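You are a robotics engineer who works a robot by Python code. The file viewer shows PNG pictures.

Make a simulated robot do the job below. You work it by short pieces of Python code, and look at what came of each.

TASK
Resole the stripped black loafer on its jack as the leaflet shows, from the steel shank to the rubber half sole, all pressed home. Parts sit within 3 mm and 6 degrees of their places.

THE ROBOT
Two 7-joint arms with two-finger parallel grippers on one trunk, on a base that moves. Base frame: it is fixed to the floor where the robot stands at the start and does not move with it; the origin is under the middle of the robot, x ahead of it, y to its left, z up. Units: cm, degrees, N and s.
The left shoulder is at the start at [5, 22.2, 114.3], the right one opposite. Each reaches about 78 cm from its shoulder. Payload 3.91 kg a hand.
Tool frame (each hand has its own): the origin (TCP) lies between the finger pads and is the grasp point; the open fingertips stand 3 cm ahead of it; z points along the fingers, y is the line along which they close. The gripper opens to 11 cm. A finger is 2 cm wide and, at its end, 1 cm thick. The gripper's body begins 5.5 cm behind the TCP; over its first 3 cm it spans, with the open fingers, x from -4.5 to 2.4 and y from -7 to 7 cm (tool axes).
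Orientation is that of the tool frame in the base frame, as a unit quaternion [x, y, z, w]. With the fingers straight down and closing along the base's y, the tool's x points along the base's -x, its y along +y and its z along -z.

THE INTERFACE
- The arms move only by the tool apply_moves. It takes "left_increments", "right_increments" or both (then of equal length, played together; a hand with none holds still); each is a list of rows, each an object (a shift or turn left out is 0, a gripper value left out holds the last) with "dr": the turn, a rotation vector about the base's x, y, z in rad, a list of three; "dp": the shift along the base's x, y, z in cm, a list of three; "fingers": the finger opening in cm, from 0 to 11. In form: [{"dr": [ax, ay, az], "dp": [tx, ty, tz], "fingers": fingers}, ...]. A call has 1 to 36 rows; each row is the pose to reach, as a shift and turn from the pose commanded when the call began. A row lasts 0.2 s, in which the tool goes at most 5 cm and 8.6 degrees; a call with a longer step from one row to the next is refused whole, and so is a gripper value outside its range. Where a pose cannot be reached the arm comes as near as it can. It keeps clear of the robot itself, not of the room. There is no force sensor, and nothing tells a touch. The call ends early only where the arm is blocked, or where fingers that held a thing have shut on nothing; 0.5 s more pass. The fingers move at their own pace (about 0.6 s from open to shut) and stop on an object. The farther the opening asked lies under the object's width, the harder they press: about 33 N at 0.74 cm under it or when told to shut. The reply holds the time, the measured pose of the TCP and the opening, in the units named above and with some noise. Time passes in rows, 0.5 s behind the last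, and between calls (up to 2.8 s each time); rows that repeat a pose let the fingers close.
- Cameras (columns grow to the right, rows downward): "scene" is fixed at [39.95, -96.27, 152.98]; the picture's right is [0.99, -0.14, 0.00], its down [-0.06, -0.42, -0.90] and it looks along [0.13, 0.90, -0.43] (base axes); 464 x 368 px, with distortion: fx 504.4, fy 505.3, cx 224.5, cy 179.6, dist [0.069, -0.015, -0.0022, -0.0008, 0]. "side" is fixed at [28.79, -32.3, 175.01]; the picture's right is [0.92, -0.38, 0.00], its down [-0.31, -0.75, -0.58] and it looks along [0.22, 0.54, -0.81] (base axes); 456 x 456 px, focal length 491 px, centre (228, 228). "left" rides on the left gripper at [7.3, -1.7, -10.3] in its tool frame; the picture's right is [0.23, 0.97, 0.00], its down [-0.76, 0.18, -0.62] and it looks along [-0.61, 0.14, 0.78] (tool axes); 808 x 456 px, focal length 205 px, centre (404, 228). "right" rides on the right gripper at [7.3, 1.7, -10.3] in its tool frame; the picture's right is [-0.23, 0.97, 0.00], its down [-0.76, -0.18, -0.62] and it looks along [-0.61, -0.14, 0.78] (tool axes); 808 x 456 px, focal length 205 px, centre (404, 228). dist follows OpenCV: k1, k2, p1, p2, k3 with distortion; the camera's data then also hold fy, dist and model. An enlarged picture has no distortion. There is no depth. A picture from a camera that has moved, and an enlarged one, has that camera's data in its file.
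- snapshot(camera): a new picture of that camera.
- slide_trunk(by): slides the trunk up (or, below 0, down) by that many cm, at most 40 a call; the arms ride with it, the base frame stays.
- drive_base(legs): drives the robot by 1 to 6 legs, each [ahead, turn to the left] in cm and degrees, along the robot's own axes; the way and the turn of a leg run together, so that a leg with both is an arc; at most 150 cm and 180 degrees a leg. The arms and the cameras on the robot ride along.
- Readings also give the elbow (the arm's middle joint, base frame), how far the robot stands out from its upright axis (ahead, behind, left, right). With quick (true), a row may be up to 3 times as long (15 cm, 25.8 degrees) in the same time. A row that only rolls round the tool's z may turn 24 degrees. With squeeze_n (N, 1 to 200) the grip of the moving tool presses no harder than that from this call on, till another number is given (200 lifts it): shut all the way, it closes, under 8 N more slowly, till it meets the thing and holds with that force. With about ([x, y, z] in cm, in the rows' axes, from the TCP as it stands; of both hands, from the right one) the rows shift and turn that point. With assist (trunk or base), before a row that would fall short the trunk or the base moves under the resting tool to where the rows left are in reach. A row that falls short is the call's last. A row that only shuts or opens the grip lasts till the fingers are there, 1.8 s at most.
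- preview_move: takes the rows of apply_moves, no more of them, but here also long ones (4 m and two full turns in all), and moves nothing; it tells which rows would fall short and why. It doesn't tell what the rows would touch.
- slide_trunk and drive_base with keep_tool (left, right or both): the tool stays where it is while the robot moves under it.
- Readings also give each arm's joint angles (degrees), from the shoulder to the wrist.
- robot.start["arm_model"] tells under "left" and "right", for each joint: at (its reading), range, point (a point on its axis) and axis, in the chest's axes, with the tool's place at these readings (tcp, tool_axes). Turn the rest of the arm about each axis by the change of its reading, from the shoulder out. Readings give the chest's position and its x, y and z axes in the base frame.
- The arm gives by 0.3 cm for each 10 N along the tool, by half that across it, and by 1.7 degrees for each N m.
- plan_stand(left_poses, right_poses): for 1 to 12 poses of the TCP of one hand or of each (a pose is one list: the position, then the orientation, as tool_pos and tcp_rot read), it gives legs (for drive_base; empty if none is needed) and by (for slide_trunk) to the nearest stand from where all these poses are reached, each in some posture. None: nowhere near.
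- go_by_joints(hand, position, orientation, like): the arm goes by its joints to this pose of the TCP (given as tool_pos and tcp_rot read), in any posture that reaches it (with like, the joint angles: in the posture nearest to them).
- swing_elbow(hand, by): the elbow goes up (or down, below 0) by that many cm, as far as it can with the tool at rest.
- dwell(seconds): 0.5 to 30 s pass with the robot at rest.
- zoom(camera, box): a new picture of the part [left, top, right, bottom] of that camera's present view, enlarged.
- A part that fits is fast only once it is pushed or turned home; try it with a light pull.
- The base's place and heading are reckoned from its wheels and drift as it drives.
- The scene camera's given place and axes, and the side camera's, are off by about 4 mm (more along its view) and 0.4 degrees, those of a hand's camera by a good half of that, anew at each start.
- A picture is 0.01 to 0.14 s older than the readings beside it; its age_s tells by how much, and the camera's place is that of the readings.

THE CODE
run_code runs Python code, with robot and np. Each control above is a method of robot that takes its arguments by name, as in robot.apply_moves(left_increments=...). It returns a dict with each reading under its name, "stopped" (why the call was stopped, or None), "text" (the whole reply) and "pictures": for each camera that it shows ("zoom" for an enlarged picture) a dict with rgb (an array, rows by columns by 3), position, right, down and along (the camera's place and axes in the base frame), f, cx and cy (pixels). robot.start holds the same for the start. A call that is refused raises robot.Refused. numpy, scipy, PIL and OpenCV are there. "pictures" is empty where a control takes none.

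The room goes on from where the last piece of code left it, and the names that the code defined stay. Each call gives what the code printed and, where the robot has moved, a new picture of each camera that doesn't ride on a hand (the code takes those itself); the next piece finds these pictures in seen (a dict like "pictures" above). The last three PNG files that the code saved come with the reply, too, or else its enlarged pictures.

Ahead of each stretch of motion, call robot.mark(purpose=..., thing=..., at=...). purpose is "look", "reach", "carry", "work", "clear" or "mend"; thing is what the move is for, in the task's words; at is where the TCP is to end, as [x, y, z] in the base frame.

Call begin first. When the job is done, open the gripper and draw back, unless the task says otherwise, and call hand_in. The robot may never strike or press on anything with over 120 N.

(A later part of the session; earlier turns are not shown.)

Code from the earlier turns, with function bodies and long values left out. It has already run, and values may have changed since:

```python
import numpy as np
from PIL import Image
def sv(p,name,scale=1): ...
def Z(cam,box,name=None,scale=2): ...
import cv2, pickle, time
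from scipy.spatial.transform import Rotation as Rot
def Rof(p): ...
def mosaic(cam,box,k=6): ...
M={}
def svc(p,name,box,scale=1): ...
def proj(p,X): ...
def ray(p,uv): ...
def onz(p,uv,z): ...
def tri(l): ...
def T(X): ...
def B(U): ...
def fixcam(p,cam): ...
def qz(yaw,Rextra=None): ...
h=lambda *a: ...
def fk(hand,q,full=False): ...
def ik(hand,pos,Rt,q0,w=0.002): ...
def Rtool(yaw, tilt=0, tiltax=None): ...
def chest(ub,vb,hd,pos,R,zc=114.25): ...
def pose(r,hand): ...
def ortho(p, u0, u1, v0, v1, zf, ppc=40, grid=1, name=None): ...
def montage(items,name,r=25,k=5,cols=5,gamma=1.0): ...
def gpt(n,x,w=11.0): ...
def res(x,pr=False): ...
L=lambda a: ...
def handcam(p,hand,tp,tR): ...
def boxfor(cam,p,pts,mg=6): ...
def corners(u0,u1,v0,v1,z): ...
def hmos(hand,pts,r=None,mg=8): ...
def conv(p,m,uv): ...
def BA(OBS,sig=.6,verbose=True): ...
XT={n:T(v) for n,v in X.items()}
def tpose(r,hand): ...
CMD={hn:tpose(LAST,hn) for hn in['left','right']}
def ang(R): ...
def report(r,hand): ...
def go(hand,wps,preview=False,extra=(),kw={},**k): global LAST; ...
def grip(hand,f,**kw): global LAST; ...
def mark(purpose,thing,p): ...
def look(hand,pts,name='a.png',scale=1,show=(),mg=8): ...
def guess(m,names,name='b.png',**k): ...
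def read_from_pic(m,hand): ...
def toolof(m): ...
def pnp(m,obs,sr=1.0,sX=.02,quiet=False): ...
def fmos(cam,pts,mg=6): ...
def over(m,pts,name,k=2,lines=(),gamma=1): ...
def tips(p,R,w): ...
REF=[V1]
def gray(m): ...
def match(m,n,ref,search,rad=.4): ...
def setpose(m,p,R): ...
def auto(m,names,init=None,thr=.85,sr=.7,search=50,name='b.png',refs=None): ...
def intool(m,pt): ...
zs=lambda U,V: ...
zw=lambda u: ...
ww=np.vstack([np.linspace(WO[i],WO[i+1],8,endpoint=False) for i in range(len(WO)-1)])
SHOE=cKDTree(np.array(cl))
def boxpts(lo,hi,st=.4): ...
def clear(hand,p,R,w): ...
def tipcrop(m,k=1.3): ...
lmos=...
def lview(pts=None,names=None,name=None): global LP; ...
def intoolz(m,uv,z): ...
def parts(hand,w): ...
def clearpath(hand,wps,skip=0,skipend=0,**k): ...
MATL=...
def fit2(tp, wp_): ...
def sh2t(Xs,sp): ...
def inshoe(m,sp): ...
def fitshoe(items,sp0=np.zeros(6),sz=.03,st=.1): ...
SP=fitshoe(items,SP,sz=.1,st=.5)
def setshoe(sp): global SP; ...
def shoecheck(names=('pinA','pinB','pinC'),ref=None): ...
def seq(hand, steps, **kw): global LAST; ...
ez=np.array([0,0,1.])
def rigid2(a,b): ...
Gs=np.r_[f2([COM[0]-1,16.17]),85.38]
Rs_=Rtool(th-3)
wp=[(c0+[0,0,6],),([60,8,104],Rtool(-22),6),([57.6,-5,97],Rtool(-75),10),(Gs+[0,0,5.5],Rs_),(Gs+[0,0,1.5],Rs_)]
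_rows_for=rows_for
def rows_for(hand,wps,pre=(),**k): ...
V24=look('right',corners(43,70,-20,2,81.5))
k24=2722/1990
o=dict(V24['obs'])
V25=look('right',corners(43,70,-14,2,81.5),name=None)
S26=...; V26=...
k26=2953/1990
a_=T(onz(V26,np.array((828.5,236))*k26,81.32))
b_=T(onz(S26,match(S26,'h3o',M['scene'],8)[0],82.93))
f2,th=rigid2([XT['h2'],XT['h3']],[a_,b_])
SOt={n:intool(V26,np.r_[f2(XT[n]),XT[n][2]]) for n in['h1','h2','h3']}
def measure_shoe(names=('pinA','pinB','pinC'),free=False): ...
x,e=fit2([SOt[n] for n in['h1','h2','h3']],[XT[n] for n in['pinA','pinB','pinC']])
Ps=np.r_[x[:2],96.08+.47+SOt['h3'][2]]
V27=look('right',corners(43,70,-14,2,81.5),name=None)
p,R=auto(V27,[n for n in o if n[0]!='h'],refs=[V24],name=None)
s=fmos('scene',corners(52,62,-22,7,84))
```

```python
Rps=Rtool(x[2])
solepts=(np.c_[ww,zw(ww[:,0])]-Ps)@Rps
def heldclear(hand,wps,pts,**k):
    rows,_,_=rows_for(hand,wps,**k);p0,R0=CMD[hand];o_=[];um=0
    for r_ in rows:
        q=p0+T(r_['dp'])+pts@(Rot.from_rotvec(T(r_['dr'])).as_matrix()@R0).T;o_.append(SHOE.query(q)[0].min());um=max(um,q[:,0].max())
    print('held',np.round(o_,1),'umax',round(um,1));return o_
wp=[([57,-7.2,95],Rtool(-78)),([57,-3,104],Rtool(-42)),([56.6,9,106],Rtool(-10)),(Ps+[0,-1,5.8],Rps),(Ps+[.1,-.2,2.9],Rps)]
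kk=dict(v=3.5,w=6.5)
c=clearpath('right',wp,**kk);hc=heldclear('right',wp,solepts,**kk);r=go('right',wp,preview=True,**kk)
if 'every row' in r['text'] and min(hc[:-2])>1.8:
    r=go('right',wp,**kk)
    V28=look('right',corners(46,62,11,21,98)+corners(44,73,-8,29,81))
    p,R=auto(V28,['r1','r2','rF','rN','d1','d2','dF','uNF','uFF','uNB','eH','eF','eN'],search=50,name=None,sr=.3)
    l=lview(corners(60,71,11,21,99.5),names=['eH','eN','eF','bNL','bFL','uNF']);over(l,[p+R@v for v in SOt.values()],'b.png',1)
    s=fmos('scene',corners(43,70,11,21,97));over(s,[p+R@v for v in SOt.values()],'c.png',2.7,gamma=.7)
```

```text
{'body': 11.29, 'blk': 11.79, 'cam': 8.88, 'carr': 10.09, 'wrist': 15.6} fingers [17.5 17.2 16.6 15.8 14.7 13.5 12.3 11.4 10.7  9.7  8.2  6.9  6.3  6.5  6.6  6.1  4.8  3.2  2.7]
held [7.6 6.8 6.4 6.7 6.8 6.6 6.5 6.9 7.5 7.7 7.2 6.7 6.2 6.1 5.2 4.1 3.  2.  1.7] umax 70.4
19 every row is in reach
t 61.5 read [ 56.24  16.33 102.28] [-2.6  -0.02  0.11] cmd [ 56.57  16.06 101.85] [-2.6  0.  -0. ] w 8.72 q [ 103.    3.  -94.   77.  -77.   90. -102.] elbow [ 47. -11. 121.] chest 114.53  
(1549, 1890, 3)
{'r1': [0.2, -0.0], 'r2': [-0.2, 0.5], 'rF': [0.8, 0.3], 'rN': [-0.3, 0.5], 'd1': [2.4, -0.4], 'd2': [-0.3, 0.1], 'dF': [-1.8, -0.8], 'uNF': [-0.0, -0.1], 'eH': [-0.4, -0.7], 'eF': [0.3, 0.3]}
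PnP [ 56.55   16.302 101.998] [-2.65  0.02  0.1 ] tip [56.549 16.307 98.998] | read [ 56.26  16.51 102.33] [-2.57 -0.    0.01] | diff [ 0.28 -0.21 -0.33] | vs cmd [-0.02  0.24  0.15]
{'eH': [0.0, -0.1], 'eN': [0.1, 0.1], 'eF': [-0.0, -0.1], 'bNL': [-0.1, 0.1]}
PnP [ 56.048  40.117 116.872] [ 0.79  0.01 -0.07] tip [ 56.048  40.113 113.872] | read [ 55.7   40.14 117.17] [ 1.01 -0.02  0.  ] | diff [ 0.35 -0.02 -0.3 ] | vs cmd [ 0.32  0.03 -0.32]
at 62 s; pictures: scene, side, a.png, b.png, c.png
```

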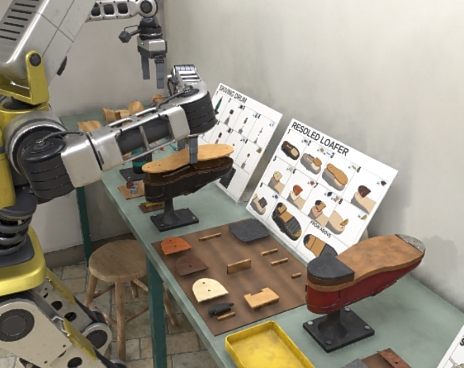

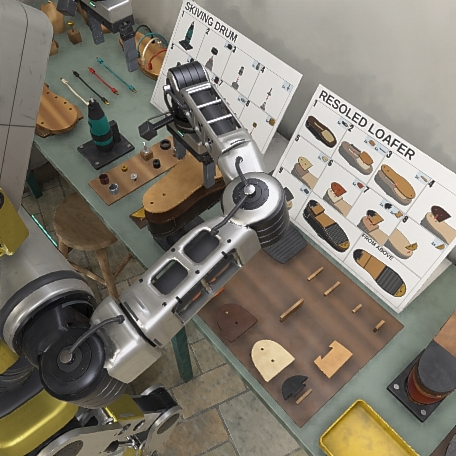

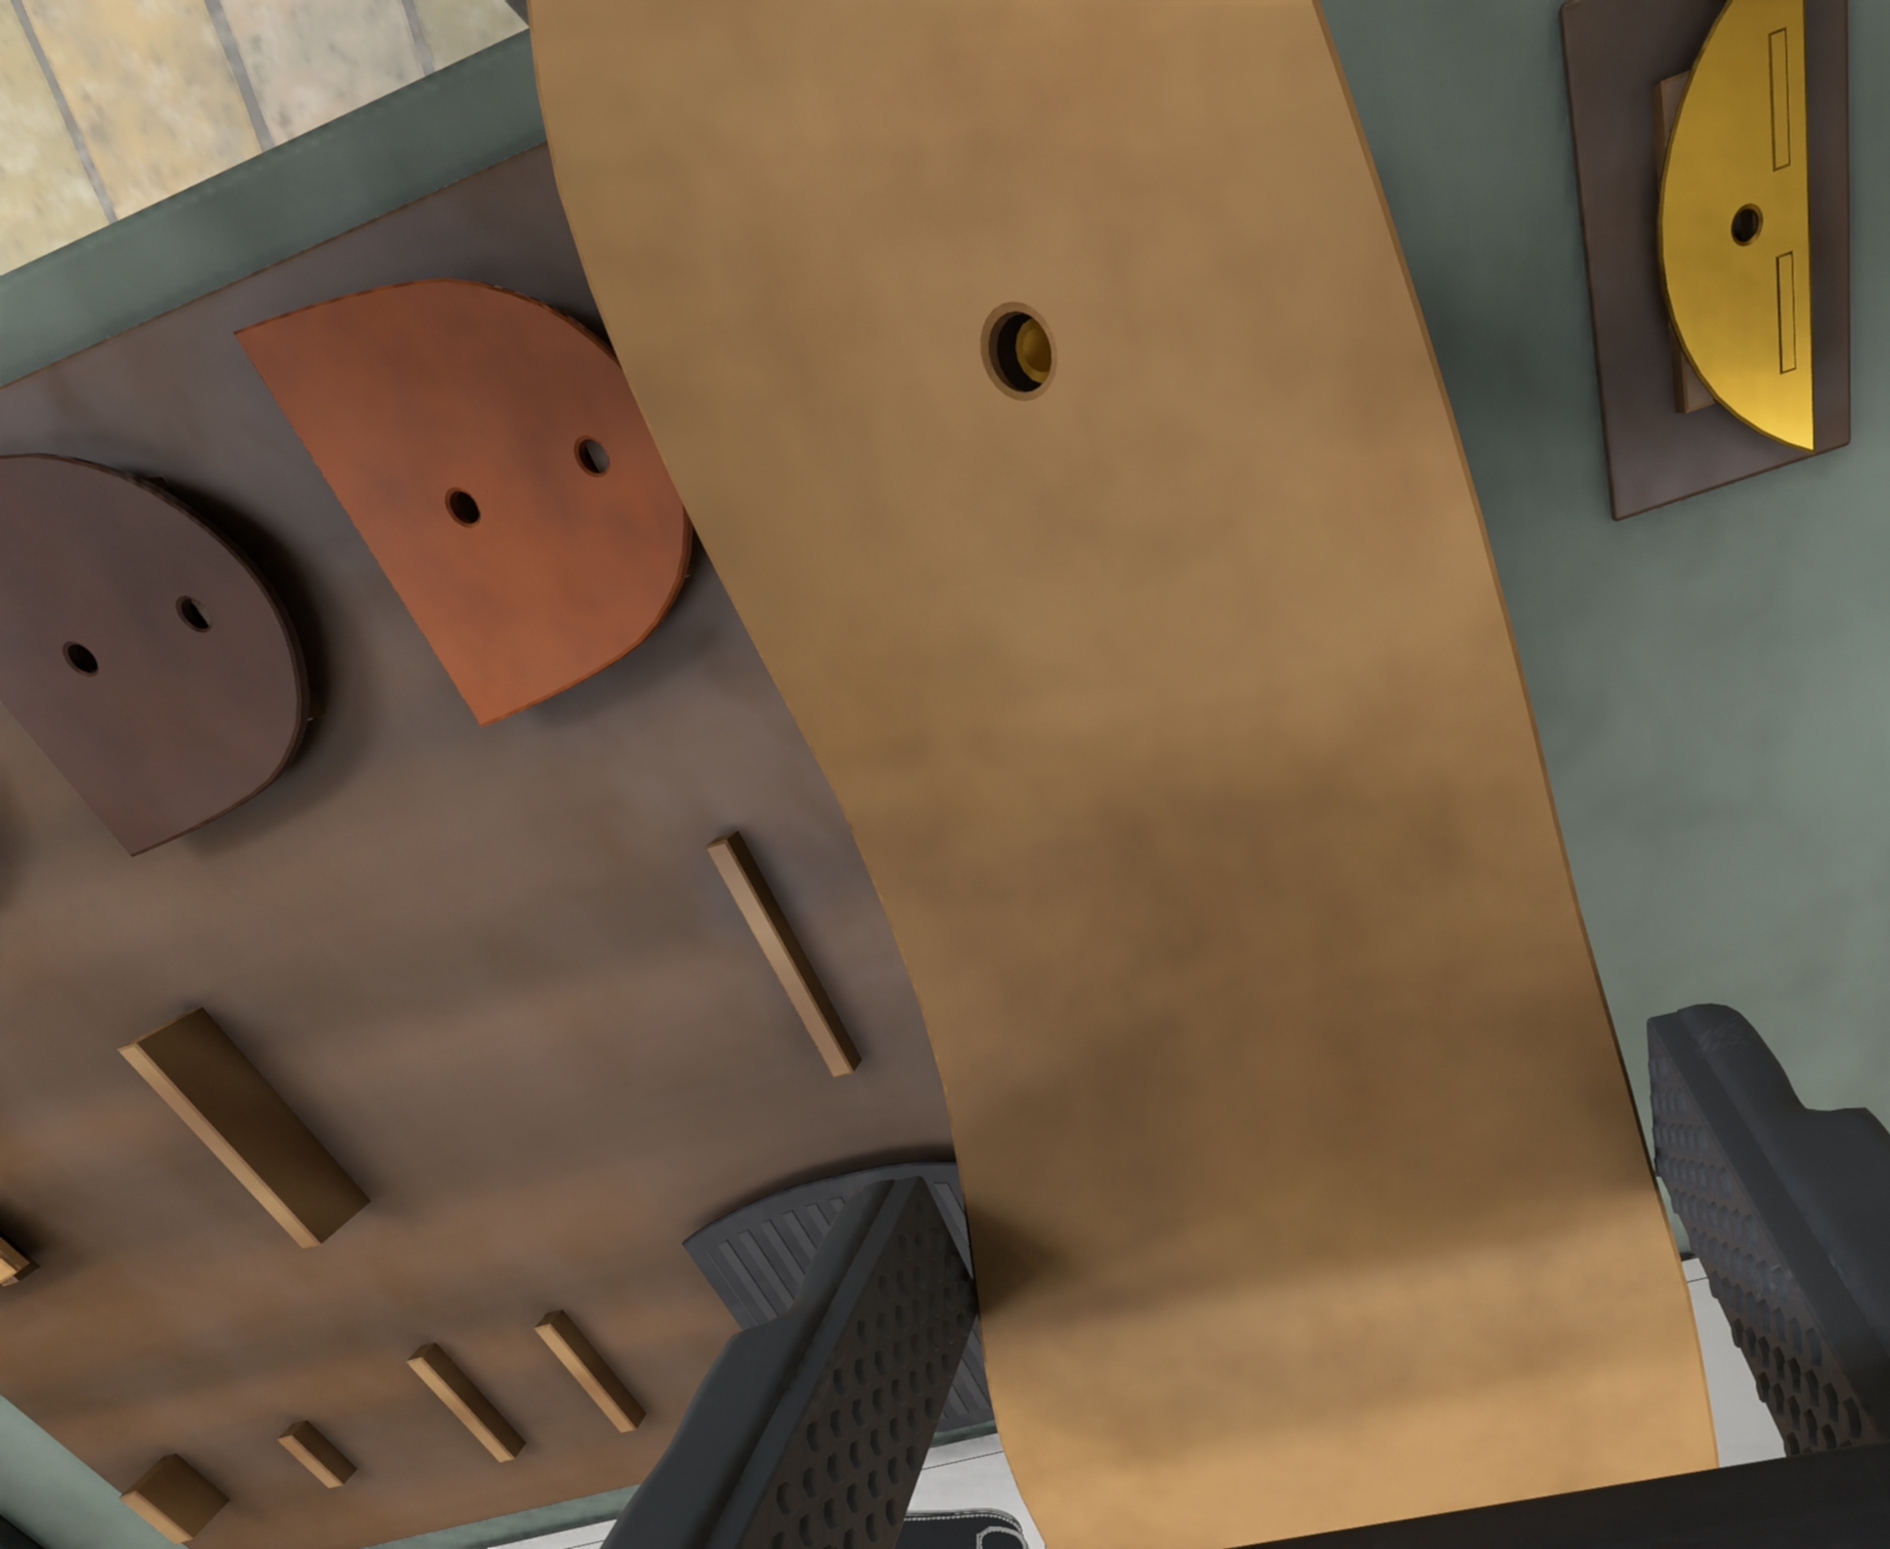

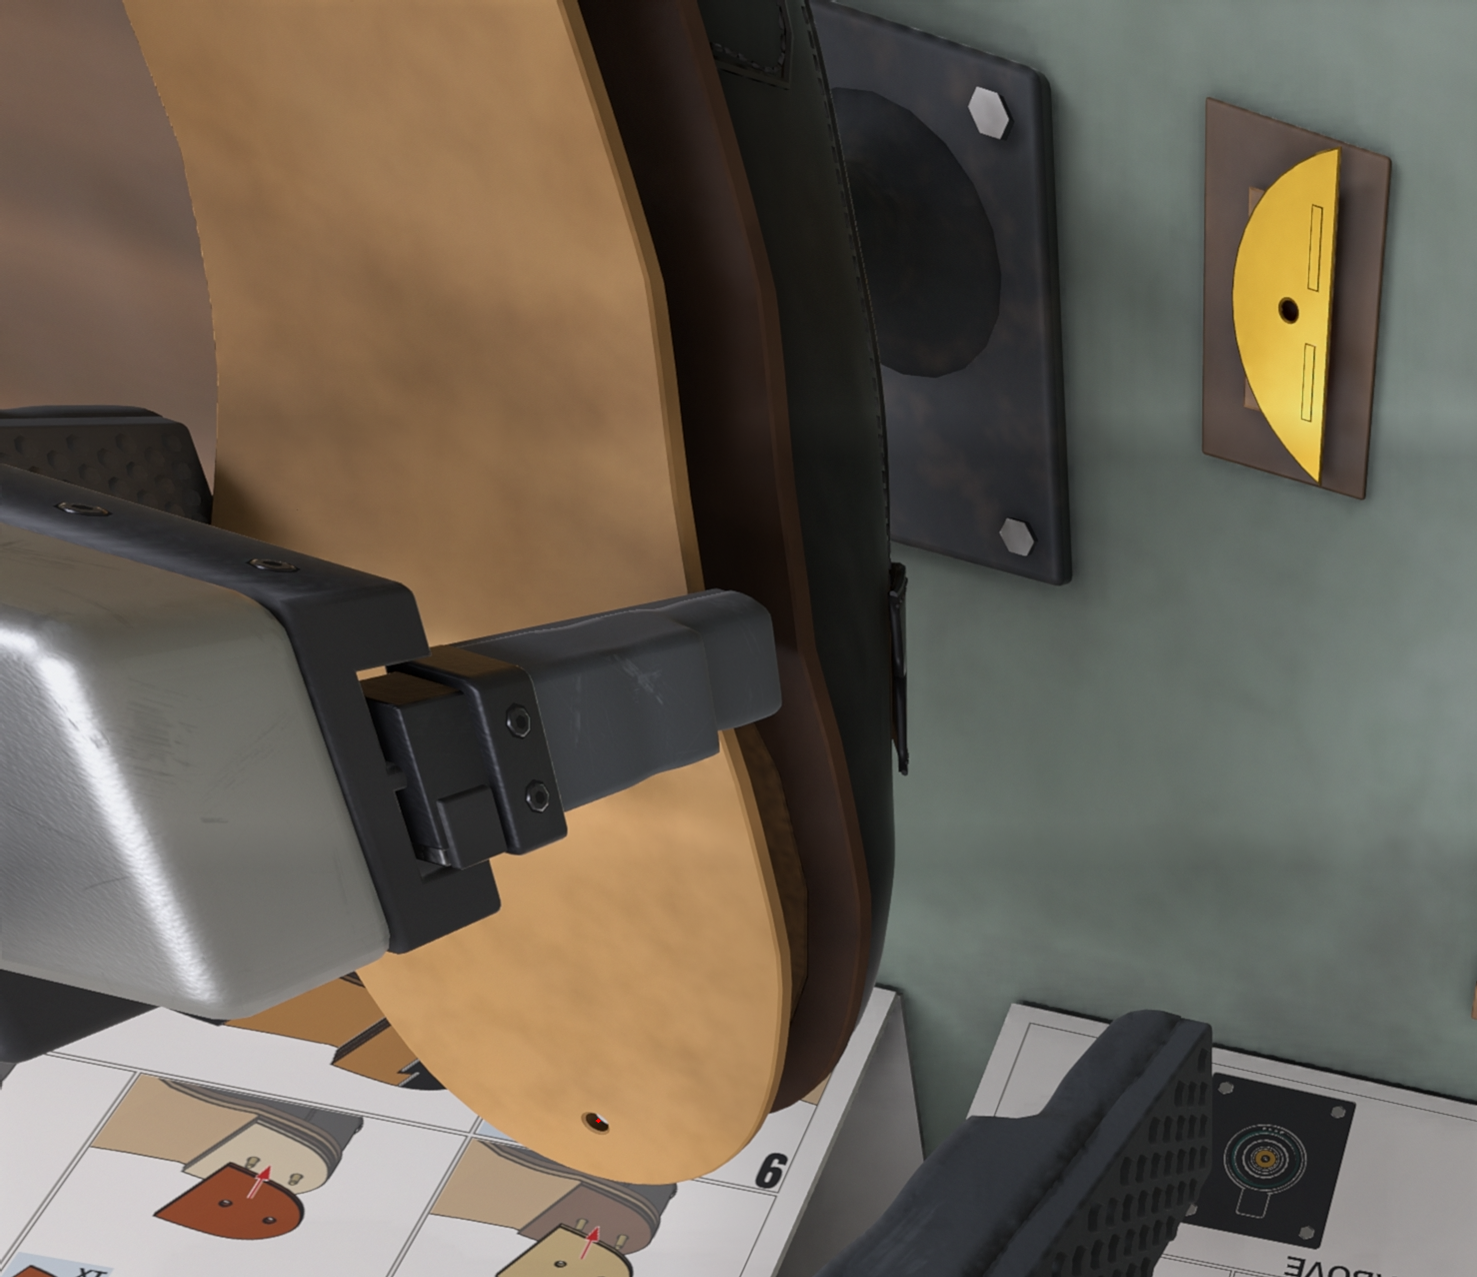

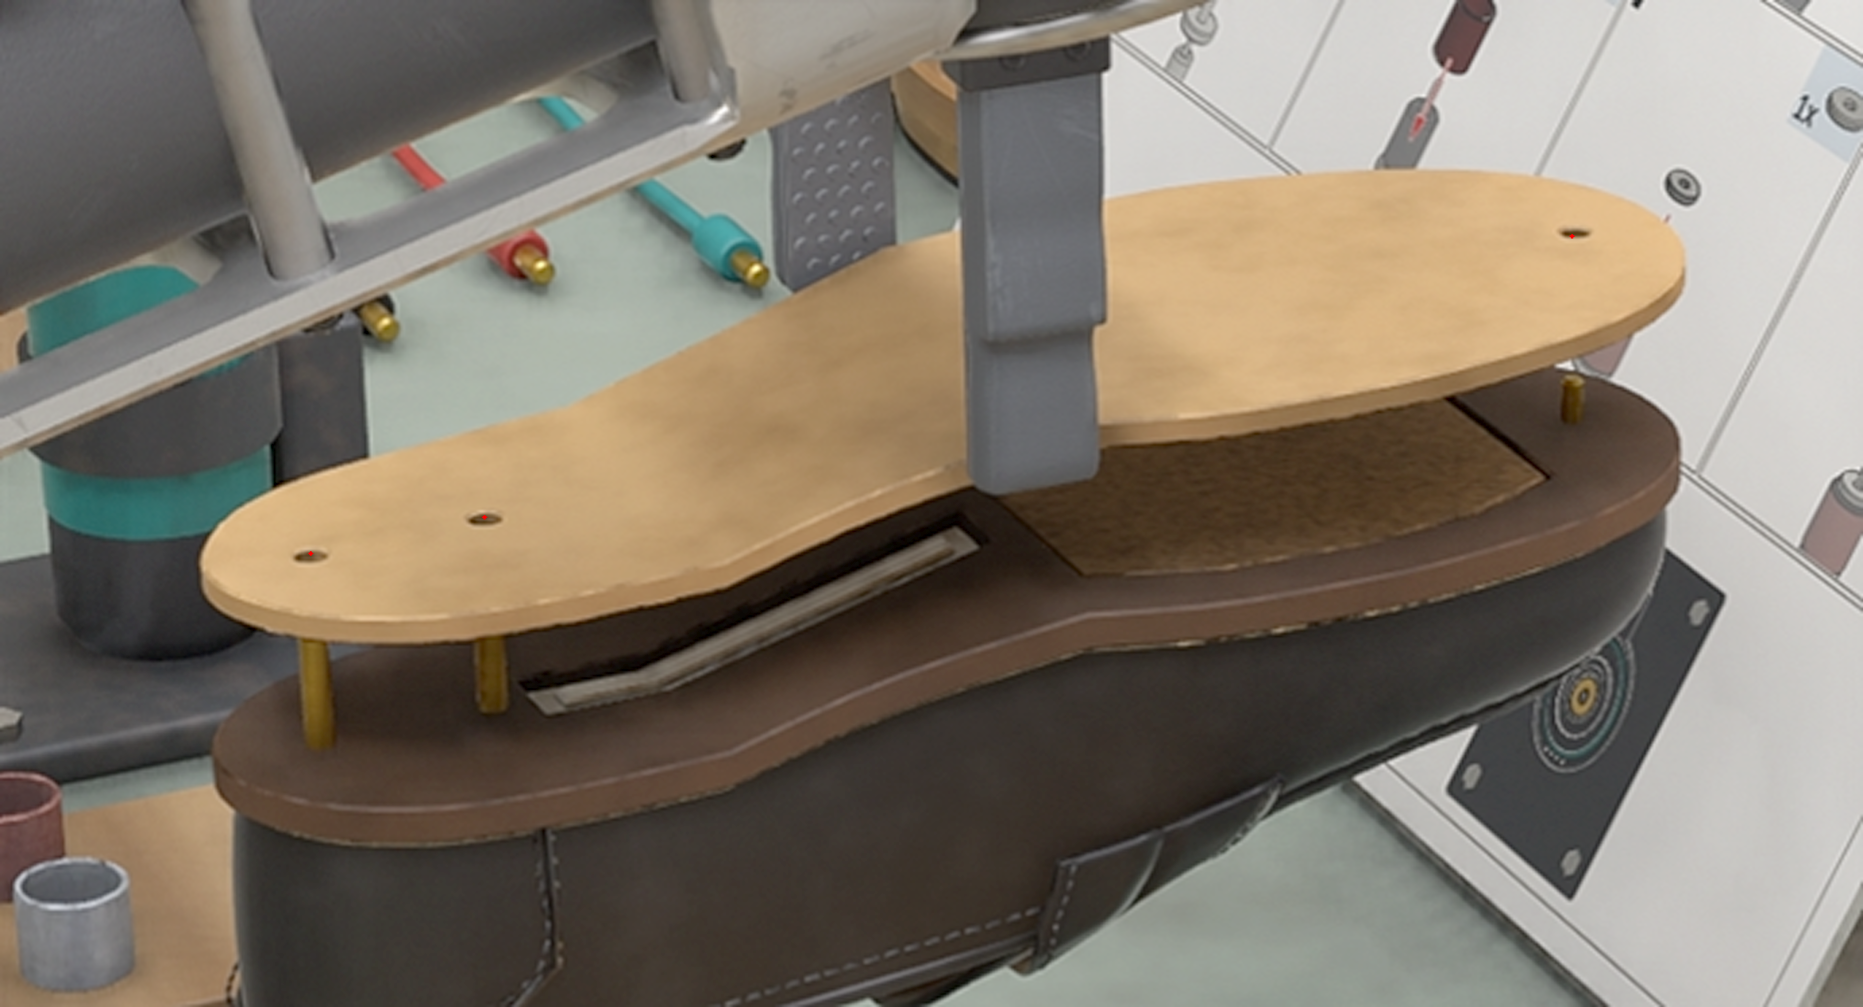

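```python
from scipy.ndimage import map_coordinates
def circ(m,c,r0,r1,rng=.15,arc=None,sign=0):
    # horizontal circle near c, radius r0..r1, by its edge; gives centre, radius, score
    g_=gray(m).mean(2);th=np.linspace(0,2*np.pi,72,endpoint=False) if arc is None else np.radians(np.linspace(*arc,48))
    E=np.stack([np.cos(th),np.sin(th),0*th],1);dr=max(.012,.9*np.linalg.norm(B(c)-m['C'])/m['f'])
    def sc(cs,rs):
        f=lambda d:map_coordinates(g_,np.moveaxis(proj(m,B(cs[:,None,None]+(rs+d)[None,:,None,None]*E))-.5,-1,0)[::-1],order=1)
        d=f(dr)-f(-dr);d=np.abs(d) if not sign else np.maximum(0,sign*d)
        return np.sqrt(d).mean(-1)
    c=np.array(c,float);rs=np.arange(r0,r1+1e-6,.01)
    for R_,st in[(rng,.012),(.015,.003)]:
        gx=np.arange(-R_,R_+1e-6,st);cs=c+np.array([[a,b,0] for a in gx for b in gx]);S_=sc(cs,rs);i,j=np.unravel_index(S_.argmax(),S_.shape);c=cs[i];rb=rs[j];rs=rb+np.arange(-.009,.01,.003)
    return c,rb,S_.max()
def ocrop(m,c,circles=(),half=.6,ppc=300,gamma=.7):
    im=ortho(m,c[0]-half,c[0]+half,c[1]-half,c[1]+half,c[2],ppc=ppc,grid=0)[:int(2*half*ppc)-1,:int(2*half*ppc)-1];im=(255*(im/255.)**gamma).astype(np.uint8).copy()
    for cc,r_,col in circles: cv2.circle(im,(int(((c[1]+half-cc[1])*ppc-.5)*16),int(((c[0]+half-cc[0])*ppc-.5)*16)),int(r_*ppc*16),col,1,cv2.LINE_AA,4)
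    return im
REF.append(V28)
sd_=fmos('side',corners(43,52,13,19,97))
HP={n:p+R@v for n,v in SOt.items()};ims=[];HM={}
for n,views in[('h1',[sd_,s]),('h2',[V28,sd_,s]),('h3',[l,s])]:
    it=[]
    for m in views:
        cc,rr,sc_=circ(m,HP[n]-[0,0,.03],.2,.29,sign=1);it.append((m,proj(m,B(cc))));print(n,cc.round(3),round(rr,3));ims.append(ocrop(m,HP[n]-[0,0,.03],[(cc,rr,(0,255,255))],ppc=200))
    HM[n]=T(tri(it));print(n,'tri',HM[n].round(3),'pred',HP[n].round(3))
cc,rr,_=circ(V28,XT['pinB']-[0,0,.06],.21,.25,arc=(190,350),sign=-1);print('pinB',cc,rr,XT['pinB']);ims.append(ocrop(V28,XT['pinB']-[0,0,.06],[(cc,rr,(0,255,255))],ppc=200,gamma=.5))
print([XT[n].round(3) for n in['pinA','pinB','pinC']])
Image.fromarray(np.hstack(ims)).save('a.png')
```

```text
h1 [45.181 15.992 97.926] 0.287
h1 [45.199 15.98  97.926] 0.26
h1 tri [45.191 15.999 97.916] pred [45.229 16.037 97.956]
h2 [48.308 16.153 97.938] 0.286
h2 [48.293 16.117 97.938] 0.286
h2 [48.311 16.102 97.938] 0.273
h2 tri [48.307 16.148 97.909] pred [48.326 16.15  97.968]
h3 [68.697 15.666 99.563] 0.233
h3 [68.742 15.915 99.563] 0.237
h3 tri [68.642 15.728 99.642] pred [68.604 15.753 99.593]
pinB [48.2535413  16.11945898 96.49055091] 0.24600000000000002 [48.2325413  16.08945898 96.55055091]
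[array([45.135, 15.983, 96.555]), array([48.233, 16.089, 96.551]), array([68.552, 15.718, 96.825])]
at 62 s; pictures: a.png
```

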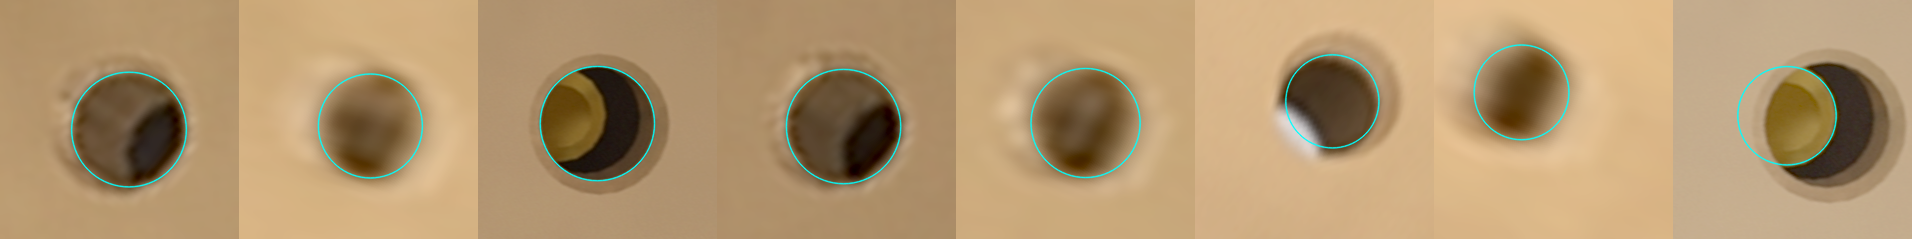

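```python
def sole_meas(dz_guess,show=True):
    global HM
    V=look('right',corners(46,54,13,19,97)+corners(44,65,-8,29,81),name=None)
    p,R=auto(V,list(V28['obs']),refs=[V28],search=30,name=None,sr=.3,init=dz_guess)
    l=lmos(corners(66,71,13,18,p[2]-2.4));l['C'],l['R']=L28['C'],L28['R']
    sd_=fmos('side',corners(43,52,13,19,97));s=fmos('scene',corners(43,70,11,21,97));ims=[];out={}
    for n,pn,views in[('h1','pinA',[sd_,s]),('h2','pinB',[V,sd_,s]),('h3','pinC',[l,s])]:
        it=[];c=p+R@SOm[n]
        for m in views:
            cc,rr,sc_=circ(m,c,*((.22,.24) if n=='h3' else (.27,.29)),sign=1,rng=.12);it.append((m,proj(m,B(cc))));ims.append(ocrop(m,c,[(cc,rr,(0,255,255))],ppc=200))
        out[n]=T(tri(it));print(n,'tri-pin',(out[n]-XT[pn]).round(3),'pred-pin',(c-XT[pn]).round(3))
    Image.fromarray(np.hstack(ims)).save('a.png');over(s,[],'c.png',2.7,gamma=.7)
    return V,p,R,out
L28=l;SOm={n:intool(V28,HM[n]) for n in HM}
CMD['right']=(p,R)
r=go('right',[(p+[-.065,-.03,-.78],)],v=.4)
V29,p,R,out=sole_meas(CMD['right'])
```

```text
t 62.8 read [ 56.25  16.31 101.44] [-2.71  0.2  -0.43] cmd [ 56.48  16.27 101.22] [-2.65  0.02  0.1 ] w 8.72 q [ 102.    3.  -95.   77.  -77.   89. -102.] elbow [ 47. -11. 121.] chest 114.53  
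(1367, 1920, 3)
{'r1': [-0.1, -0.1], 'r2': [-0.3, 0.1], 'rF': [-0.1, 0.1], 'rN': [0.1, -0.0], 'd1': [0.3, -0.4], 'd2': [-0.0, 0.0], 'dF': [0.2, 0.1], 'uNF': [-0.0, 0.2], 'eH': [-0.1, 0.1], 'eF': [0.1, -0.0]}
PnP [ 56.532  16.216 101.231] [-2.68  0.22 -0.34] tip [56.52  16.198 98.231] | read [ 56.24  16.36 101.58] [-2.65  0.14 -0.36] | diff [ 0.29 -0.14 -0.35] | vs cmd [ 0.05 -0.06  0.01]
h1 tri-pin [ 0.023 -0.082  0.636] pred-pin [ 0.024 -0.096  0.638]
h2 tri-pin [ 0.043 -0.05   0.636] pred-pin [ 0.041 -0.055  0.623]
h3 tri-pin [ 0.082 -0.083  1.983] pred-pin [ 0.064 -0.099  2.01 ]
at 63 s; pictures: scene, side, a.png, c.png
```

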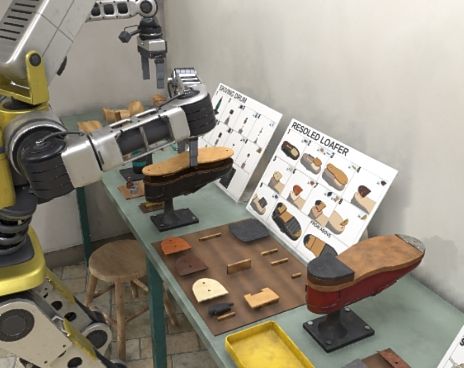

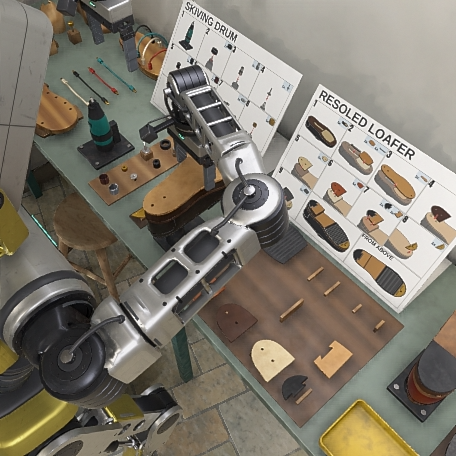

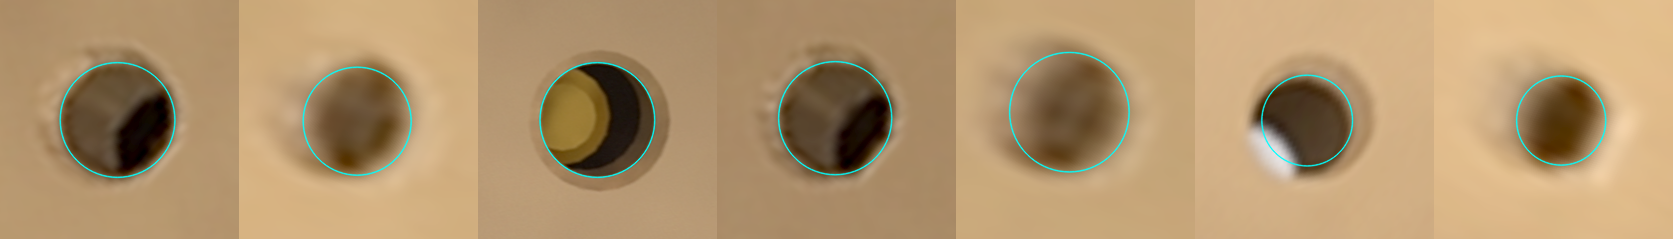

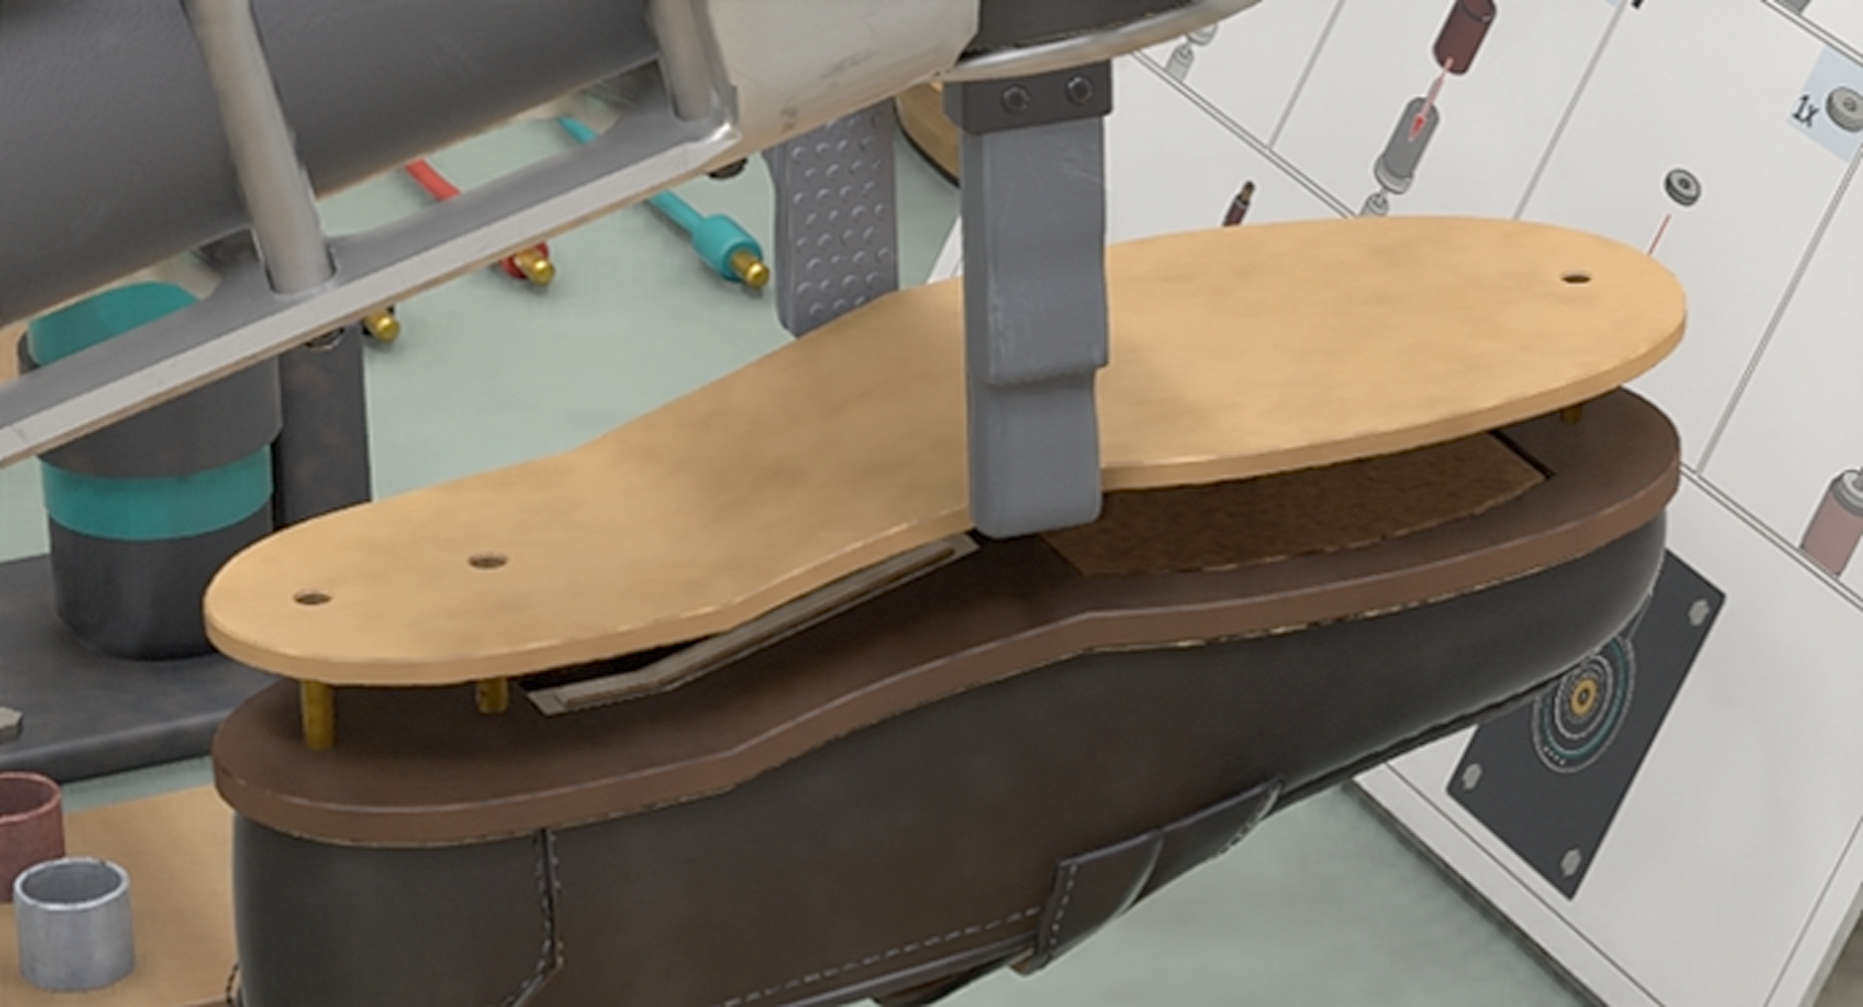

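```python
c0=CMD['right'][0];d=np.array([-.04,.075,0])
r=seq('right',[(c0+d-.06*ez,None),(c0+d-.2*ez,None),(c0+d-.45*ez,None),(c0+d-.75*ez,None)])
V30,p,R,out=sole_meas((p+d-.75*ez,R))
```

```text
t 63.8 read [ 56.23  16.37 100.86] [-2.82  0.2  -0.43] cmd [ 56.44  16.35 100.47] [-2.65  0.02  0.1 ] w 8.72 q [ 102.    3.  -95.   78.  -78.   89. -102.] elbow [ 47. -11. 120.] chest 114.53  
(1380, 1948, 3)
{'r1': [0.1, -0.1], 'r2': [-0.3, 0.1], 'rF': [-0.1, -0.2], 'rN': [0.0, -0.0], 'd1': [0.3, -0.3], 'd2': [-0.1, 0.2], 'dF': [0.1, 0.2], 'uNF': [0.1, 0.1], 'eH': [0.0, 0.2], 'eF': [0.0, -0.1]}
PnP [ 56.53   16.256 100.524] [-2.71  0.26 -0.32] tip [56.517 16.24  97.524] | read [ 56.2   16.49 100.87] [-2.7   0.12 -0.31] | diff [ 0.33 -0.24 -0.34] | vs cmd [ 0.09 -0.09  0.06]
h1 tri-pin [ 0.086  0.217 -0.24 ] pred-pin [ 0.02  -0.047 -0.062]
h2 tri-pin [-0.029 -0.06   0.044] pred-pin [ 0.037 -0.008 -0.079]
h3 tri-pin [-0.063  0.058  1.29 ] pred-pin [ 0.06  -0.066  1.297]
at 64 s; pictures: scene, side, a.png, c.png
```

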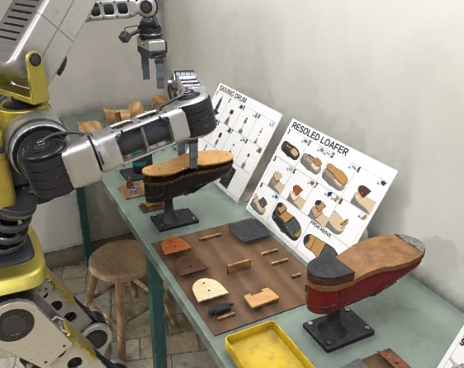

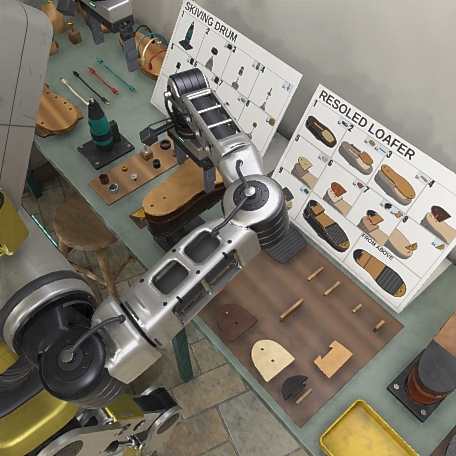

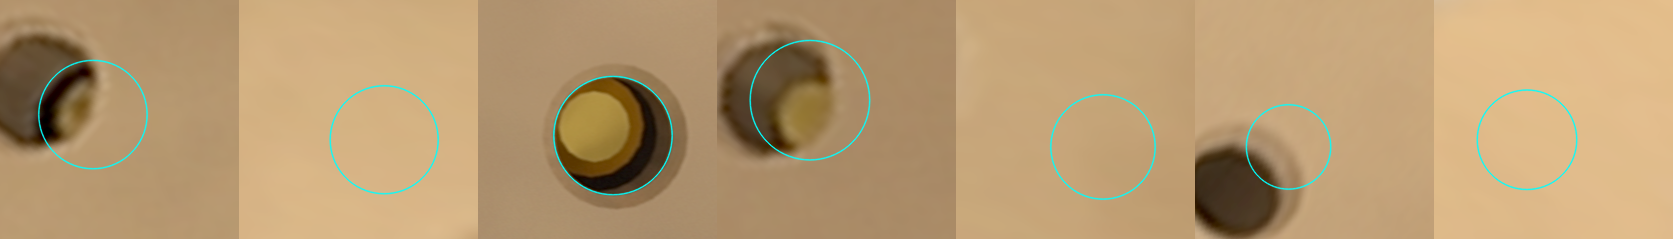

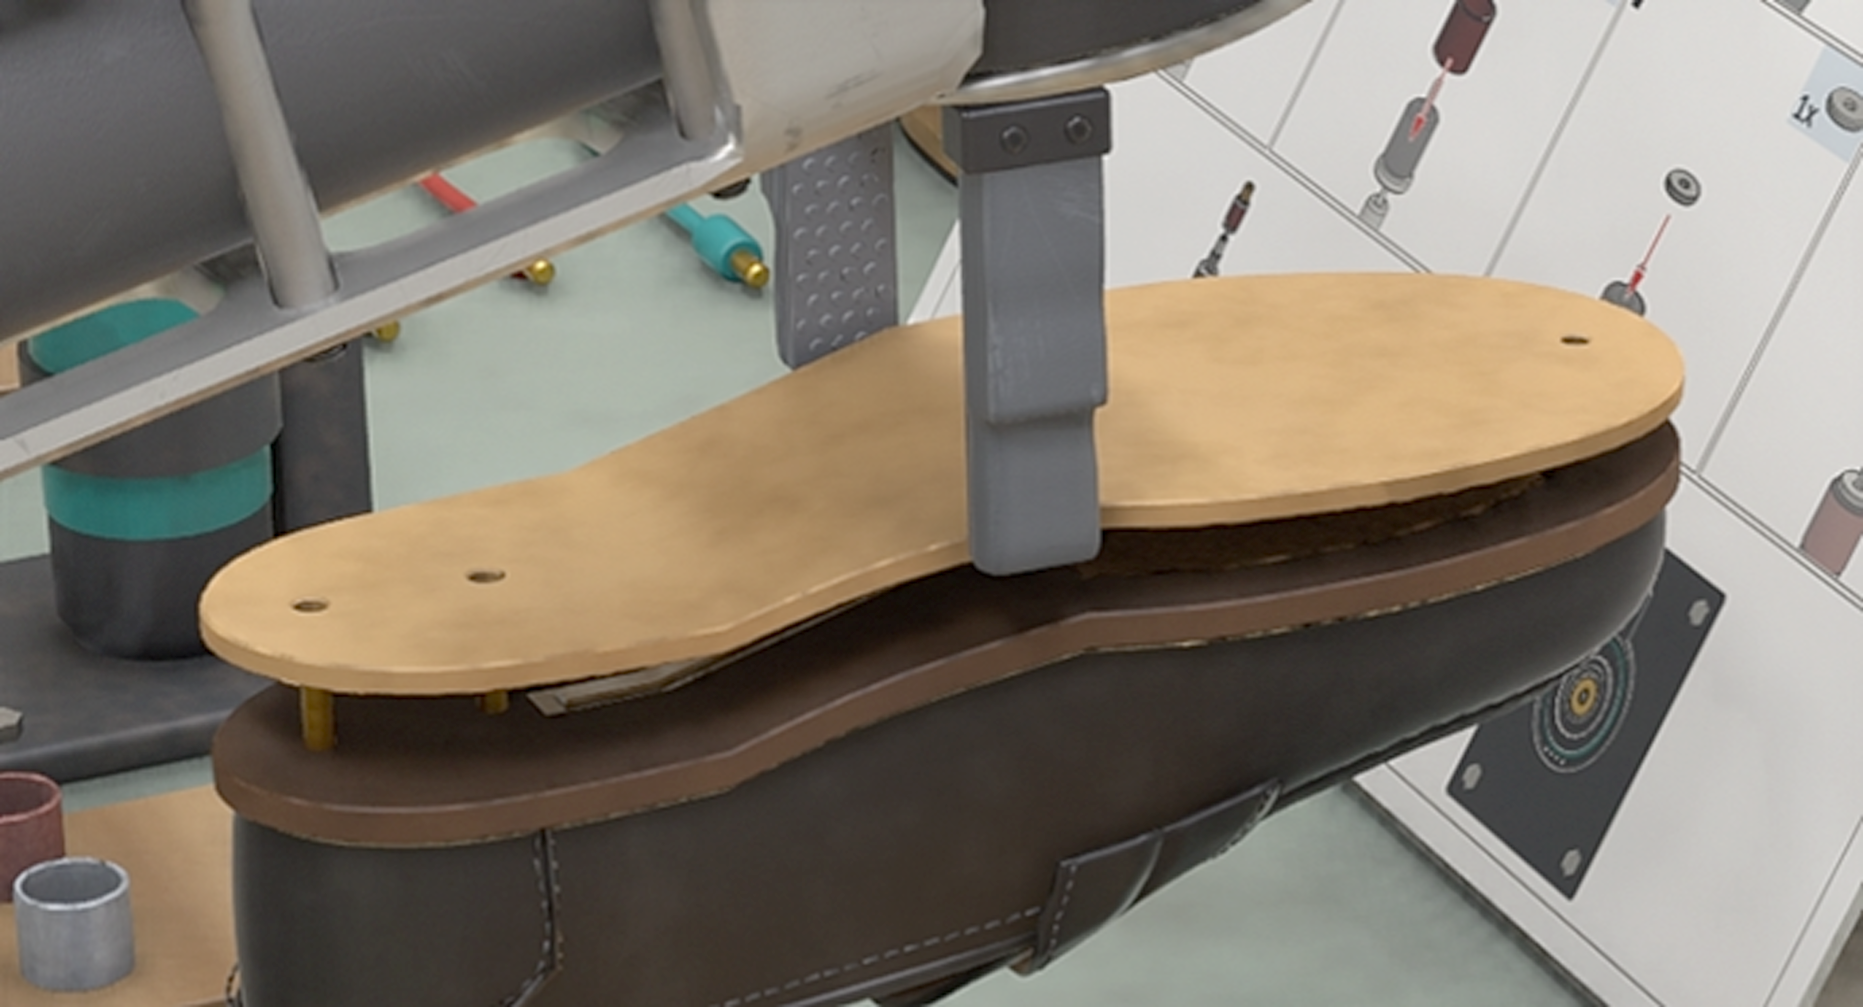

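```python
def pitched(d,deg):
    pv=np.array([-1,0,2.65]);return {n:Rot.from_euler('y',deg,degrees=True).apply(v-pv)+pv for n,v in d.items()}
SOm0=dict(SOm);SOm=pitched(SOm0,2.55);print({n:(p+R@v).round(2) for n,v in SOm.items()})
V30,p,R,out=sole_meas((p,R))
sd_=fmos('side',corners(43,52,13,19,97));s=fmos('scene',corners(43,52,13,19,96))
ims=[]
for m in (V28,V29,V30):
    cc,rr,_=circ(m,XT['pinB'],.16,.19,arc=(170,370),sign=0,rng=.06);print('pinB top',cc.round(3),round(rr,3));ims.append(ocrop(m,XT['pinB'],[(cc,rr,(0,255,255))],ppc=300,gamma=.5))
for n in['pinA','pinB']: ims.append(ocrop(sd_,XT[n],[(XT[n],.178,(0,255,255))],ppc=300,gamma=.6))
Image.fromarray(np.hstack(ims)).save('b.png')
over(s,[np.r_[XT[n][:2],95] for n in['pinA','pinB']],'c.png',3.5,gamma=.7);
```

```text
{'h1': array([45.11, 15.94, 97.04]), 'h2': array([48.22, 16.09, 96.88]), 'h3': array([68.61, 15.65, 97.63])}
(1380, 1948, 3)
{'r1': [0.1, -0.1], 'r2': [-0.4, 0.1], 'rF': [-0.1, -0.2], 'rN': [-0.0, -0.0], 'd1': [0.3, -0.3], 'd2': [-0.1, 0.2], 'dF': [0.1, 0.1], 'uNF': [0.1, 0.1], 'eH': [0.0, 0.2], 'eF': [0.0, -0.1]}
PnP [ 56.532  16.255 100.524] [-2.71  0.26 -0.31] tip [56.518 16.239 97.524] | read [ 56.2   16.49 100.87] [-2.7   0.12 -0.31] | diff [ 0.33 -0.24 -0.34] | vs cmd [ 0.09 -0.09  0.06]
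h1 tri-pin [-0.023 -0.032  0.482] pred-pin [-0.028 -0.042  0.489]
h2 tri-pin [-0.007 -0.007  0.35 ] pred-pin [-0.015 -0.004  0.333]
h3 tri-pin [ 0.055 -0.04   0.78 ] pred-pin [ 0.061 -0.07   0.801]
pinB top [48.287 16.077 96.551] 0.196
pinB top [48.242 16.11  96.551] 0.17
pinB top [48.245 16.113 96.551] 0.173
at 64 s; pictures: a.png, b.png, c.png
```

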